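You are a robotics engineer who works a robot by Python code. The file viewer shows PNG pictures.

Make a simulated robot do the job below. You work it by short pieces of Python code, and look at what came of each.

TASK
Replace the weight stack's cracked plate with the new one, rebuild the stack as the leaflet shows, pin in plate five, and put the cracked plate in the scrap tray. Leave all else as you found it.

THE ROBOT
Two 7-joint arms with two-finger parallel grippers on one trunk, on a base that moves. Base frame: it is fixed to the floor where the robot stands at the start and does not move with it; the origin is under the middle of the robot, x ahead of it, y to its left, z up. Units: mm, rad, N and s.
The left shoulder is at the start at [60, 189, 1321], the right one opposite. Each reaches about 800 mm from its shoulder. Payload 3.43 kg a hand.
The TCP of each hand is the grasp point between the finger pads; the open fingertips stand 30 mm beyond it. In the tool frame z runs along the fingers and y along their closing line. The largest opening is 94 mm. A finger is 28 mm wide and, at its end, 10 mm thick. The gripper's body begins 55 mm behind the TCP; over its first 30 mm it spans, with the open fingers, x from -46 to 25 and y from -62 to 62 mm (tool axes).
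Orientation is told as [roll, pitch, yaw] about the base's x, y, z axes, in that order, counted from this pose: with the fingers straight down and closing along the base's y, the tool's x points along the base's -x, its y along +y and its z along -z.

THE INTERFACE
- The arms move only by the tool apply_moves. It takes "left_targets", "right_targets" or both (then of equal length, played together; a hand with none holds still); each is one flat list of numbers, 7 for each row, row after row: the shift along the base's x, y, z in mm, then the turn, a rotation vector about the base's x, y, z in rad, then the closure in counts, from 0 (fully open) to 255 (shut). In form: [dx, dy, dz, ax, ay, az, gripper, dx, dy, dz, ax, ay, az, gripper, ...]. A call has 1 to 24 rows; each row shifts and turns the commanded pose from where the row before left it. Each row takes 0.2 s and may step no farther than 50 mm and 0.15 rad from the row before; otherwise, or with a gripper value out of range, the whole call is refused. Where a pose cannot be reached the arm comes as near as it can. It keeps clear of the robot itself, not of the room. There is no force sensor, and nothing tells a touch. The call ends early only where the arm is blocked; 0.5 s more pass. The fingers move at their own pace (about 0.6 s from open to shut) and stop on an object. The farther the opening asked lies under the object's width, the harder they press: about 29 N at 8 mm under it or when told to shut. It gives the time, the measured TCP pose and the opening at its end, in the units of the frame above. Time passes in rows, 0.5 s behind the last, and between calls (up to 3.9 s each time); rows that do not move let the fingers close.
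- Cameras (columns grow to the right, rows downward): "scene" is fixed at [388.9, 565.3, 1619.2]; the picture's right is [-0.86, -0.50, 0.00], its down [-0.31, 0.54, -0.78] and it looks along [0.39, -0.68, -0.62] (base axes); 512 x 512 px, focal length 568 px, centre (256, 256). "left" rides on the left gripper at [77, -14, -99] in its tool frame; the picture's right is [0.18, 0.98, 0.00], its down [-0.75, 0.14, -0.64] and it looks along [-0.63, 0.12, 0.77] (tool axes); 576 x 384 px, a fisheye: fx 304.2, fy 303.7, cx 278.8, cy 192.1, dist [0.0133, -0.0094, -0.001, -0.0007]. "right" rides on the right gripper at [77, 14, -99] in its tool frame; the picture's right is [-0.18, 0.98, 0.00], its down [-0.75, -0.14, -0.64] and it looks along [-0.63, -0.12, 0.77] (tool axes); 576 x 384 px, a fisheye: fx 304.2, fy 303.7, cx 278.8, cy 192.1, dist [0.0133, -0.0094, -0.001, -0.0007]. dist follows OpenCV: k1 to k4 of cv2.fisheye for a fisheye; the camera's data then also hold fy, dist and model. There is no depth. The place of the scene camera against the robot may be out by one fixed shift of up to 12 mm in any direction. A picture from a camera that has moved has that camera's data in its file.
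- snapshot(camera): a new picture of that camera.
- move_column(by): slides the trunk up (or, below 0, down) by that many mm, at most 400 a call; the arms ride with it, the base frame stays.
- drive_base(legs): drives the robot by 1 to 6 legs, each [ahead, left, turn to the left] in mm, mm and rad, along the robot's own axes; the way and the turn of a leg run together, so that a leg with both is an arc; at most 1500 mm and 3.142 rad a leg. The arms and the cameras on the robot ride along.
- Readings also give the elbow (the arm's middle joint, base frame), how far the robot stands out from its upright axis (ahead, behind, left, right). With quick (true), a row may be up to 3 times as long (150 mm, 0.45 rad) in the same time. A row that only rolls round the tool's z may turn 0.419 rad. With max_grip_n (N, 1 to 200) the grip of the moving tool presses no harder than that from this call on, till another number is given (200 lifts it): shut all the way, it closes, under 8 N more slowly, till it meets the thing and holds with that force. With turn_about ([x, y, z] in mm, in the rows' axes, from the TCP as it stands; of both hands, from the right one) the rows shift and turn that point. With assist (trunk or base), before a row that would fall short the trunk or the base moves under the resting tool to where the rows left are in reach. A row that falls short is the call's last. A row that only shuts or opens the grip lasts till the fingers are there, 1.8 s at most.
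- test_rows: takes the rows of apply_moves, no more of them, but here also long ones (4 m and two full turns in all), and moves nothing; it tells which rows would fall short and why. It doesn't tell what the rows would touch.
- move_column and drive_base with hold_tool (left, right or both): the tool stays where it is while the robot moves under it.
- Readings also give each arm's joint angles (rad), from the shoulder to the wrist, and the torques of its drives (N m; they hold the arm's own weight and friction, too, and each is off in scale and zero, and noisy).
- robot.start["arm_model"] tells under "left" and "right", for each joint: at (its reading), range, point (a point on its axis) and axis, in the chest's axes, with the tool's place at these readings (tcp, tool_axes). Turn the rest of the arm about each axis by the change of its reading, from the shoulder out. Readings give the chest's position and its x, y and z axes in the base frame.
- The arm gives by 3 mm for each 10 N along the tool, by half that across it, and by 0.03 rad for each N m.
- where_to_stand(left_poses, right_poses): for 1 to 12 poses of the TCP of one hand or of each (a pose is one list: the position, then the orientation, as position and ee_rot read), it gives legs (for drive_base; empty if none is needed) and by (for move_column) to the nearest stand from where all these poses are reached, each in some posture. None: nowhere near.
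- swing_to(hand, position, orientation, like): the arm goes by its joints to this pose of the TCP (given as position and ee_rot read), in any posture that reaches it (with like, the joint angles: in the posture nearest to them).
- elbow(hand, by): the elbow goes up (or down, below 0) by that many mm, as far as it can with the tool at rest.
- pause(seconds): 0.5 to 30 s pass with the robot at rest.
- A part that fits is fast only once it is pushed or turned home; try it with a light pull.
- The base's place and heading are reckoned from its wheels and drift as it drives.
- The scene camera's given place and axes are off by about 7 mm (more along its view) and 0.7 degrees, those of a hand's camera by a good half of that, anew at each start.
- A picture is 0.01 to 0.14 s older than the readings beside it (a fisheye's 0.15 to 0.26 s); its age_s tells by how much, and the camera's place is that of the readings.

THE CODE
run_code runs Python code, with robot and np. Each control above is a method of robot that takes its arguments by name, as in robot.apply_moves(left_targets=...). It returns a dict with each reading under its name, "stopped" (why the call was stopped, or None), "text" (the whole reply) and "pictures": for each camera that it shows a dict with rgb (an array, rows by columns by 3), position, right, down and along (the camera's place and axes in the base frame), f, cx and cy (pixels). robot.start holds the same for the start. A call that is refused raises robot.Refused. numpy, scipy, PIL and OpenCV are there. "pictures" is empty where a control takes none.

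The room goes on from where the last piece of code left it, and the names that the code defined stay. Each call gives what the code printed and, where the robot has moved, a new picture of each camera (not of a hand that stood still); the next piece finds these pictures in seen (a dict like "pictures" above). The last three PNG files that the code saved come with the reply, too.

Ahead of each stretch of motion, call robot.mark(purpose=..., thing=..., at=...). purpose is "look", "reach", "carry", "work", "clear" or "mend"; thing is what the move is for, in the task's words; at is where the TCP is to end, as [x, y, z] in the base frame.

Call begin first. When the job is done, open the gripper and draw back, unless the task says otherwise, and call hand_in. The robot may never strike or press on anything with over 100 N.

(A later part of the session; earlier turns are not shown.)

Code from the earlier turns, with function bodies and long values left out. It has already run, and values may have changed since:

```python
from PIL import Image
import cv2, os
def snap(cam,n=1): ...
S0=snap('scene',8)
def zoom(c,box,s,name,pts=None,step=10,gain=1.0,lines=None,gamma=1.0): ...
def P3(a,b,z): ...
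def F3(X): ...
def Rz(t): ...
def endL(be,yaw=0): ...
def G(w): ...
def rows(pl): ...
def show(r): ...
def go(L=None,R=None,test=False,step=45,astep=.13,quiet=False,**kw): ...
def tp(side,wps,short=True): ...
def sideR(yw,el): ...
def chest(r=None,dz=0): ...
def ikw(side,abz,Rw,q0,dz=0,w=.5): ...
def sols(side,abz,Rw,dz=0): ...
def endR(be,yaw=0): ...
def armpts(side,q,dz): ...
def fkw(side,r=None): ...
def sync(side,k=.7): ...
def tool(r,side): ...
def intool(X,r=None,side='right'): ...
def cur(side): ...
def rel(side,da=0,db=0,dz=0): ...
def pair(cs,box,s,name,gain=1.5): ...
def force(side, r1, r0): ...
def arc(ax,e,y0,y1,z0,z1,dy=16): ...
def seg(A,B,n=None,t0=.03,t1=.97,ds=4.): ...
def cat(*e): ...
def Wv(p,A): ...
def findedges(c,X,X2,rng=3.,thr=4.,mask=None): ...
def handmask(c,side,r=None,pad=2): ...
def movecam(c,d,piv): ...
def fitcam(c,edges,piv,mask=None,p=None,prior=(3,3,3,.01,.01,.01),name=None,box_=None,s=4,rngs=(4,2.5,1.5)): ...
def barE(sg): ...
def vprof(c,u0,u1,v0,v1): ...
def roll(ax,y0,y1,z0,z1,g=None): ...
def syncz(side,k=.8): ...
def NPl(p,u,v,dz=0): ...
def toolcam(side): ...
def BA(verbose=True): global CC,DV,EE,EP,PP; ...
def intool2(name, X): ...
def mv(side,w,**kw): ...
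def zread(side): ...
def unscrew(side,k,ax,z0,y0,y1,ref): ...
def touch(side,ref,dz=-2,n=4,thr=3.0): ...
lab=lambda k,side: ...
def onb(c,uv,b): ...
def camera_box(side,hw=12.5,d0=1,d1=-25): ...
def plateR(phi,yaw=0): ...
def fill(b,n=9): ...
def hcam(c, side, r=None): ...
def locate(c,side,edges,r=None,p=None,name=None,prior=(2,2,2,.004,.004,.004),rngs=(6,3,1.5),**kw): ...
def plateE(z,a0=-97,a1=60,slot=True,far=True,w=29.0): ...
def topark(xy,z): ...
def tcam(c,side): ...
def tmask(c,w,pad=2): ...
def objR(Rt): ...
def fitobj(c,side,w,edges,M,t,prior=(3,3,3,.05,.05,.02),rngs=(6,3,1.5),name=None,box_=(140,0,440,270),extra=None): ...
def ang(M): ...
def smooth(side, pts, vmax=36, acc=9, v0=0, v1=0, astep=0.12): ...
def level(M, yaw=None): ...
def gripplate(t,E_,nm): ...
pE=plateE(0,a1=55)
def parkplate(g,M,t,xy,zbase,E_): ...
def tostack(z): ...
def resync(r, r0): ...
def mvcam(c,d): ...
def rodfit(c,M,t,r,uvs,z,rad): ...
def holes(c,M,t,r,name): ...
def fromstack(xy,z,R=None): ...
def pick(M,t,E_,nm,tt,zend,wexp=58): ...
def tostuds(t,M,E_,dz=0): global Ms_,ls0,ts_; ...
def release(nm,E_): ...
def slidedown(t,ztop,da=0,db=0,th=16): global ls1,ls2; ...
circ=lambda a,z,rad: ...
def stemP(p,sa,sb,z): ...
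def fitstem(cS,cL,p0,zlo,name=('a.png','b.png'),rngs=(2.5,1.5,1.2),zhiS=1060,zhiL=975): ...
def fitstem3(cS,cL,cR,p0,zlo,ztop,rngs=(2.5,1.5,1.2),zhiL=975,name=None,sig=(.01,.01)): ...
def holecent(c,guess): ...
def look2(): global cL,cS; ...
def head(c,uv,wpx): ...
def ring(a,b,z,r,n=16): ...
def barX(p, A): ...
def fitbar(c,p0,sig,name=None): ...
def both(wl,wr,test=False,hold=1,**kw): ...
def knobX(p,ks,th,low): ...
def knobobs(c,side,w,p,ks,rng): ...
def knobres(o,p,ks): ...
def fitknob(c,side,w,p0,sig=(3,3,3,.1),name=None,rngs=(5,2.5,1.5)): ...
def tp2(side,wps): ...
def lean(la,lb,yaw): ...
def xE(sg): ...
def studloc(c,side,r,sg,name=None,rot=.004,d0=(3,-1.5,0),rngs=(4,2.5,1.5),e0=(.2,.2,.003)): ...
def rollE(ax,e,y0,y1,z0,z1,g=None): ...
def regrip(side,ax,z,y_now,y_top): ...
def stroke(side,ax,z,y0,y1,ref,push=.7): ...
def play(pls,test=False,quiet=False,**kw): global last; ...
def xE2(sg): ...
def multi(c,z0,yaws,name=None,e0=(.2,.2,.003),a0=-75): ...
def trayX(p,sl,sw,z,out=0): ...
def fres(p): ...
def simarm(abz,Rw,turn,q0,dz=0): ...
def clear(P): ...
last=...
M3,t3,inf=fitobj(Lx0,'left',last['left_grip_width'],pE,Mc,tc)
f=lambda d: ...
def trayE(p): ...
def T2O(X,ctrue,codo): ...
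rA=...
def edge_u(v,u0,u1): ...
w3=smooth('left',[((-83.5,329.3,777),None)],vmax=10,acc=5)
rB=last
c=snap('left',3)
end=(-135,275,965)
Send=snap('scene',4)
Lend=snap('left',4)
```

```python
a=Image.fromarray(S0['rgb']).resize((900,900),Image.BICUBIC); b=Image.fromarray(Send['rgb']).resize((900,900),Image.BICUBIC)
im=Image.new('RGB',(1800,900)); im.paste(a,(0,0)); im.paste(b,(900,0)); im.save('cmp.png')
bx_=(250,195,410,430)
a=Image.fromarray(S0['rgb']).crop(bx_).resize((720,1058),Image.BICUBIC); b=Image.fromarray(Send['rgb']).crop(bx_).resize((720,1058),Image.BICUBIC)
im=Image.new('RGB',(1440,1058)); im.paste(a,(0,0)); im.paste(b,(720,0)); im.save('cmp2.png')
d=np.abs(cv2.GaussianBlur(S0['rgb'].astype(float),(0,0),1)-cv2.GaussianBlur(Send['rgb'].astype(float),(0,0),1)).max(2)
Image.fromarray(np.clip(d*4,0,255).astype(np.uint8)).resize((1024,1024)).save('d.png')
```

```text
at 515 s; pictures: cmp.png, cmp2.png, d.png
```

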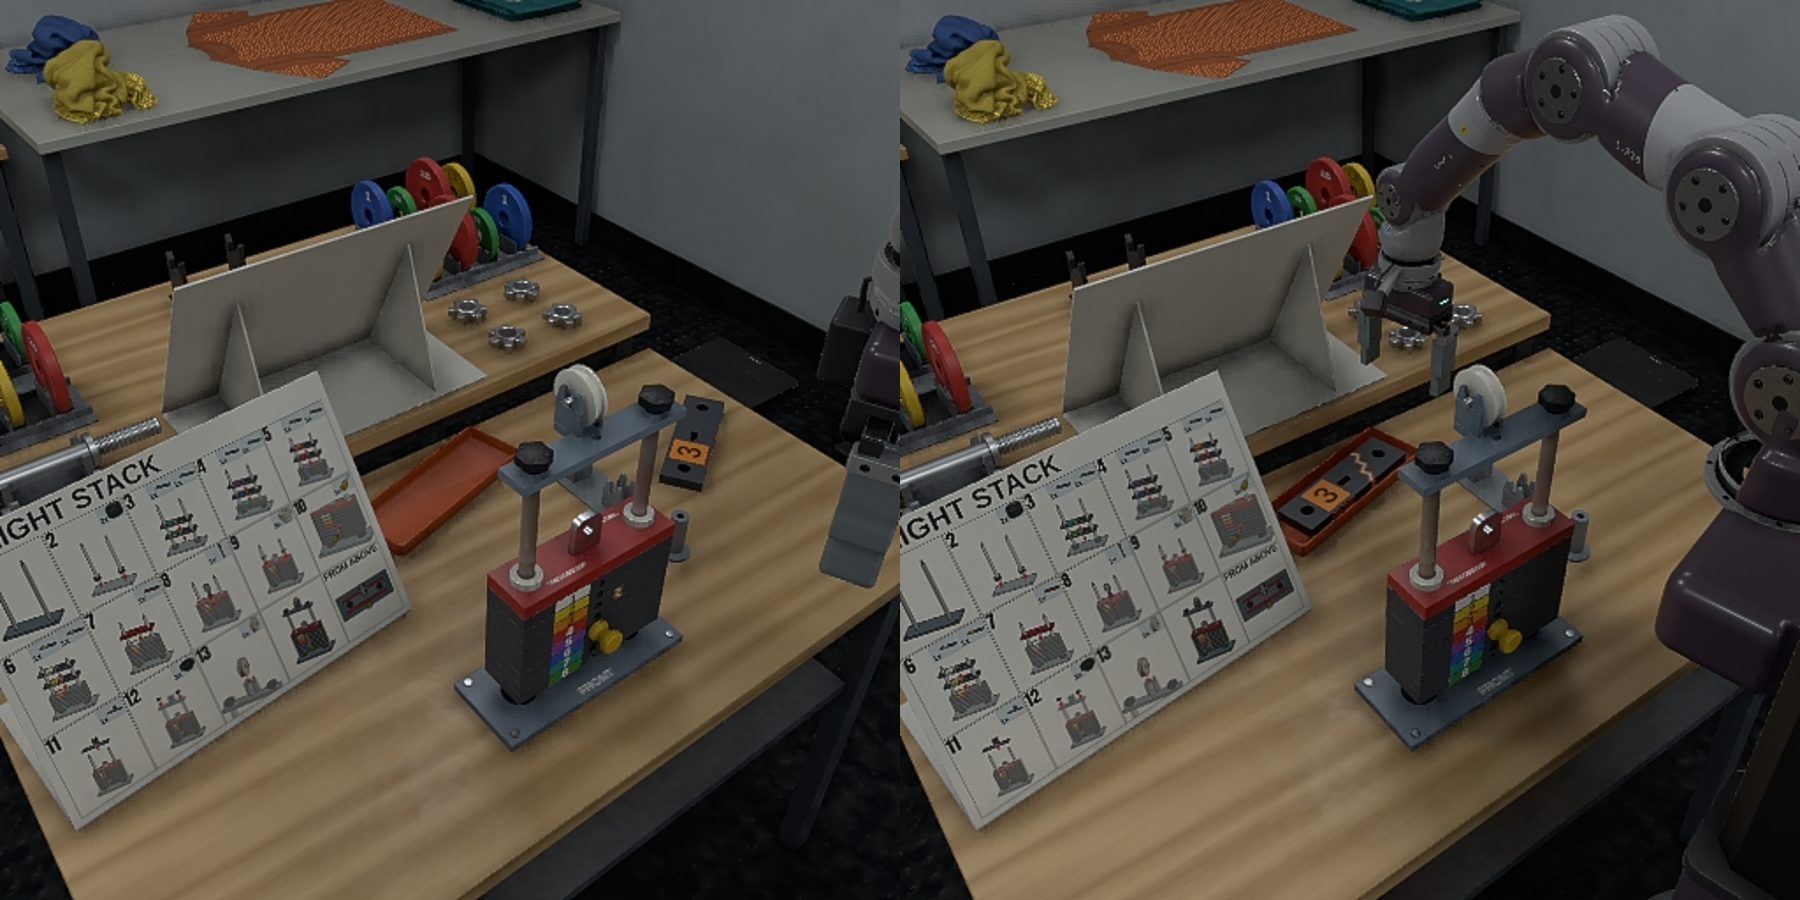

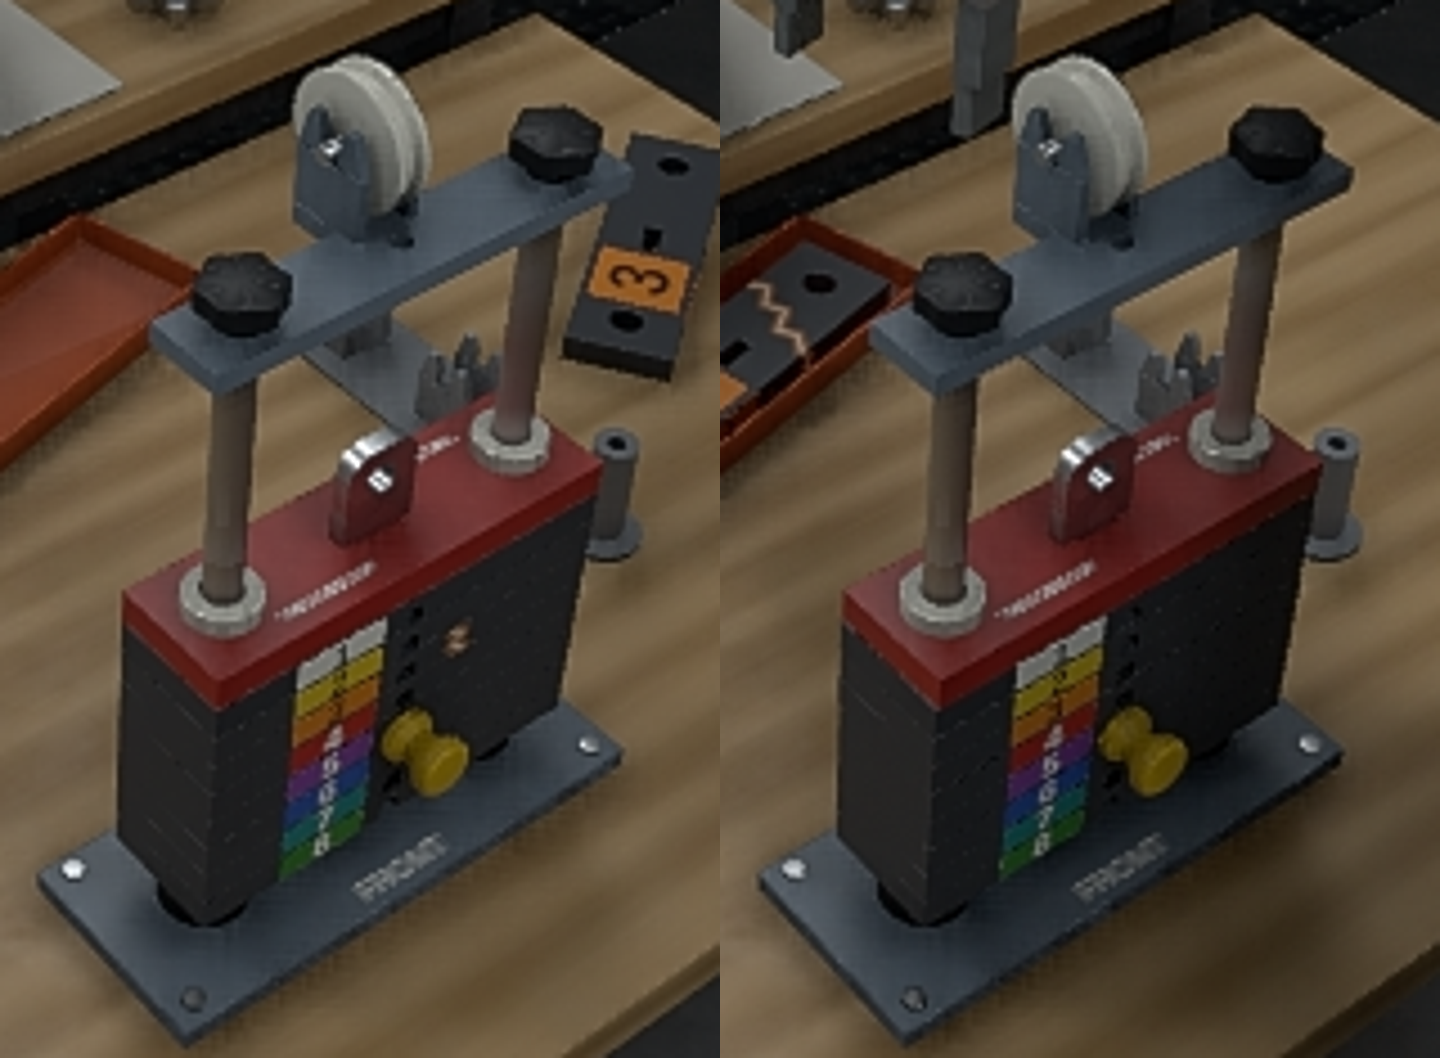

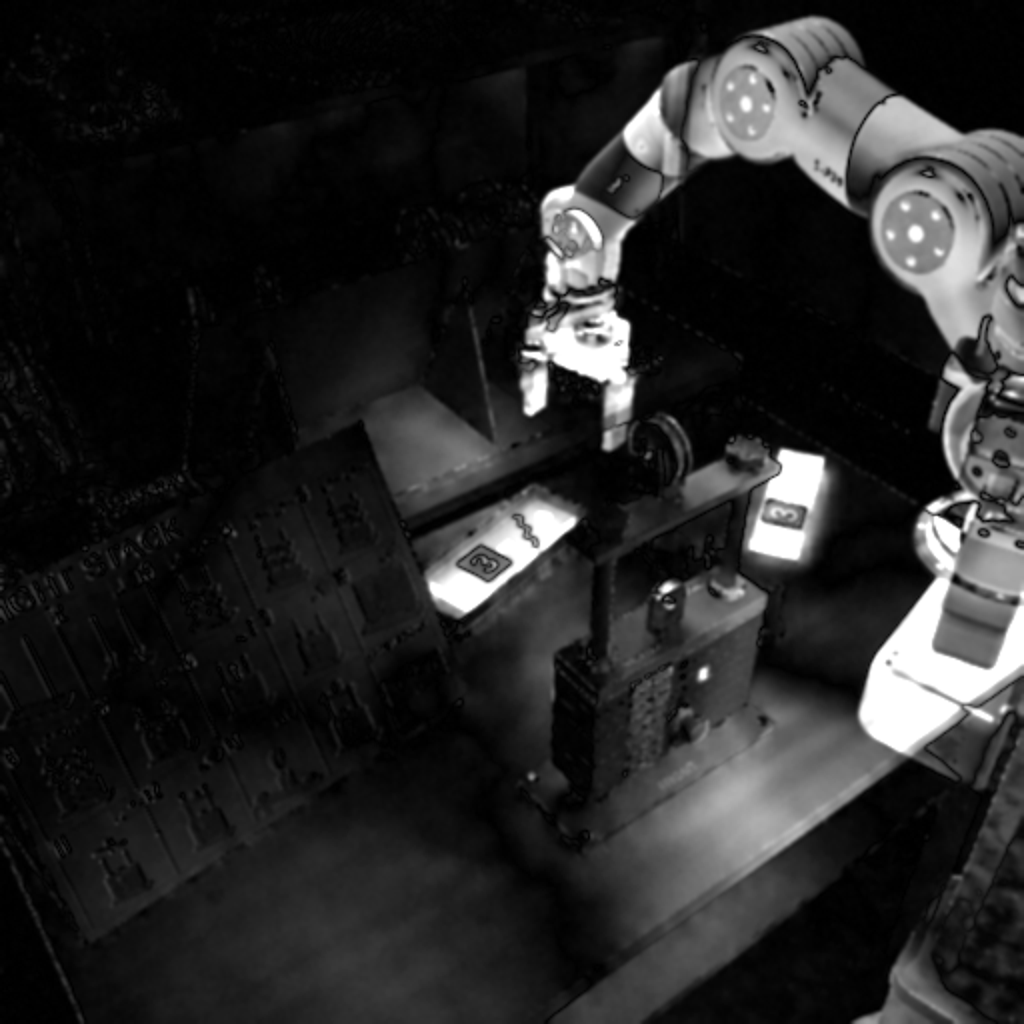

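Request:
hand_in()

```text
Handed in.
```

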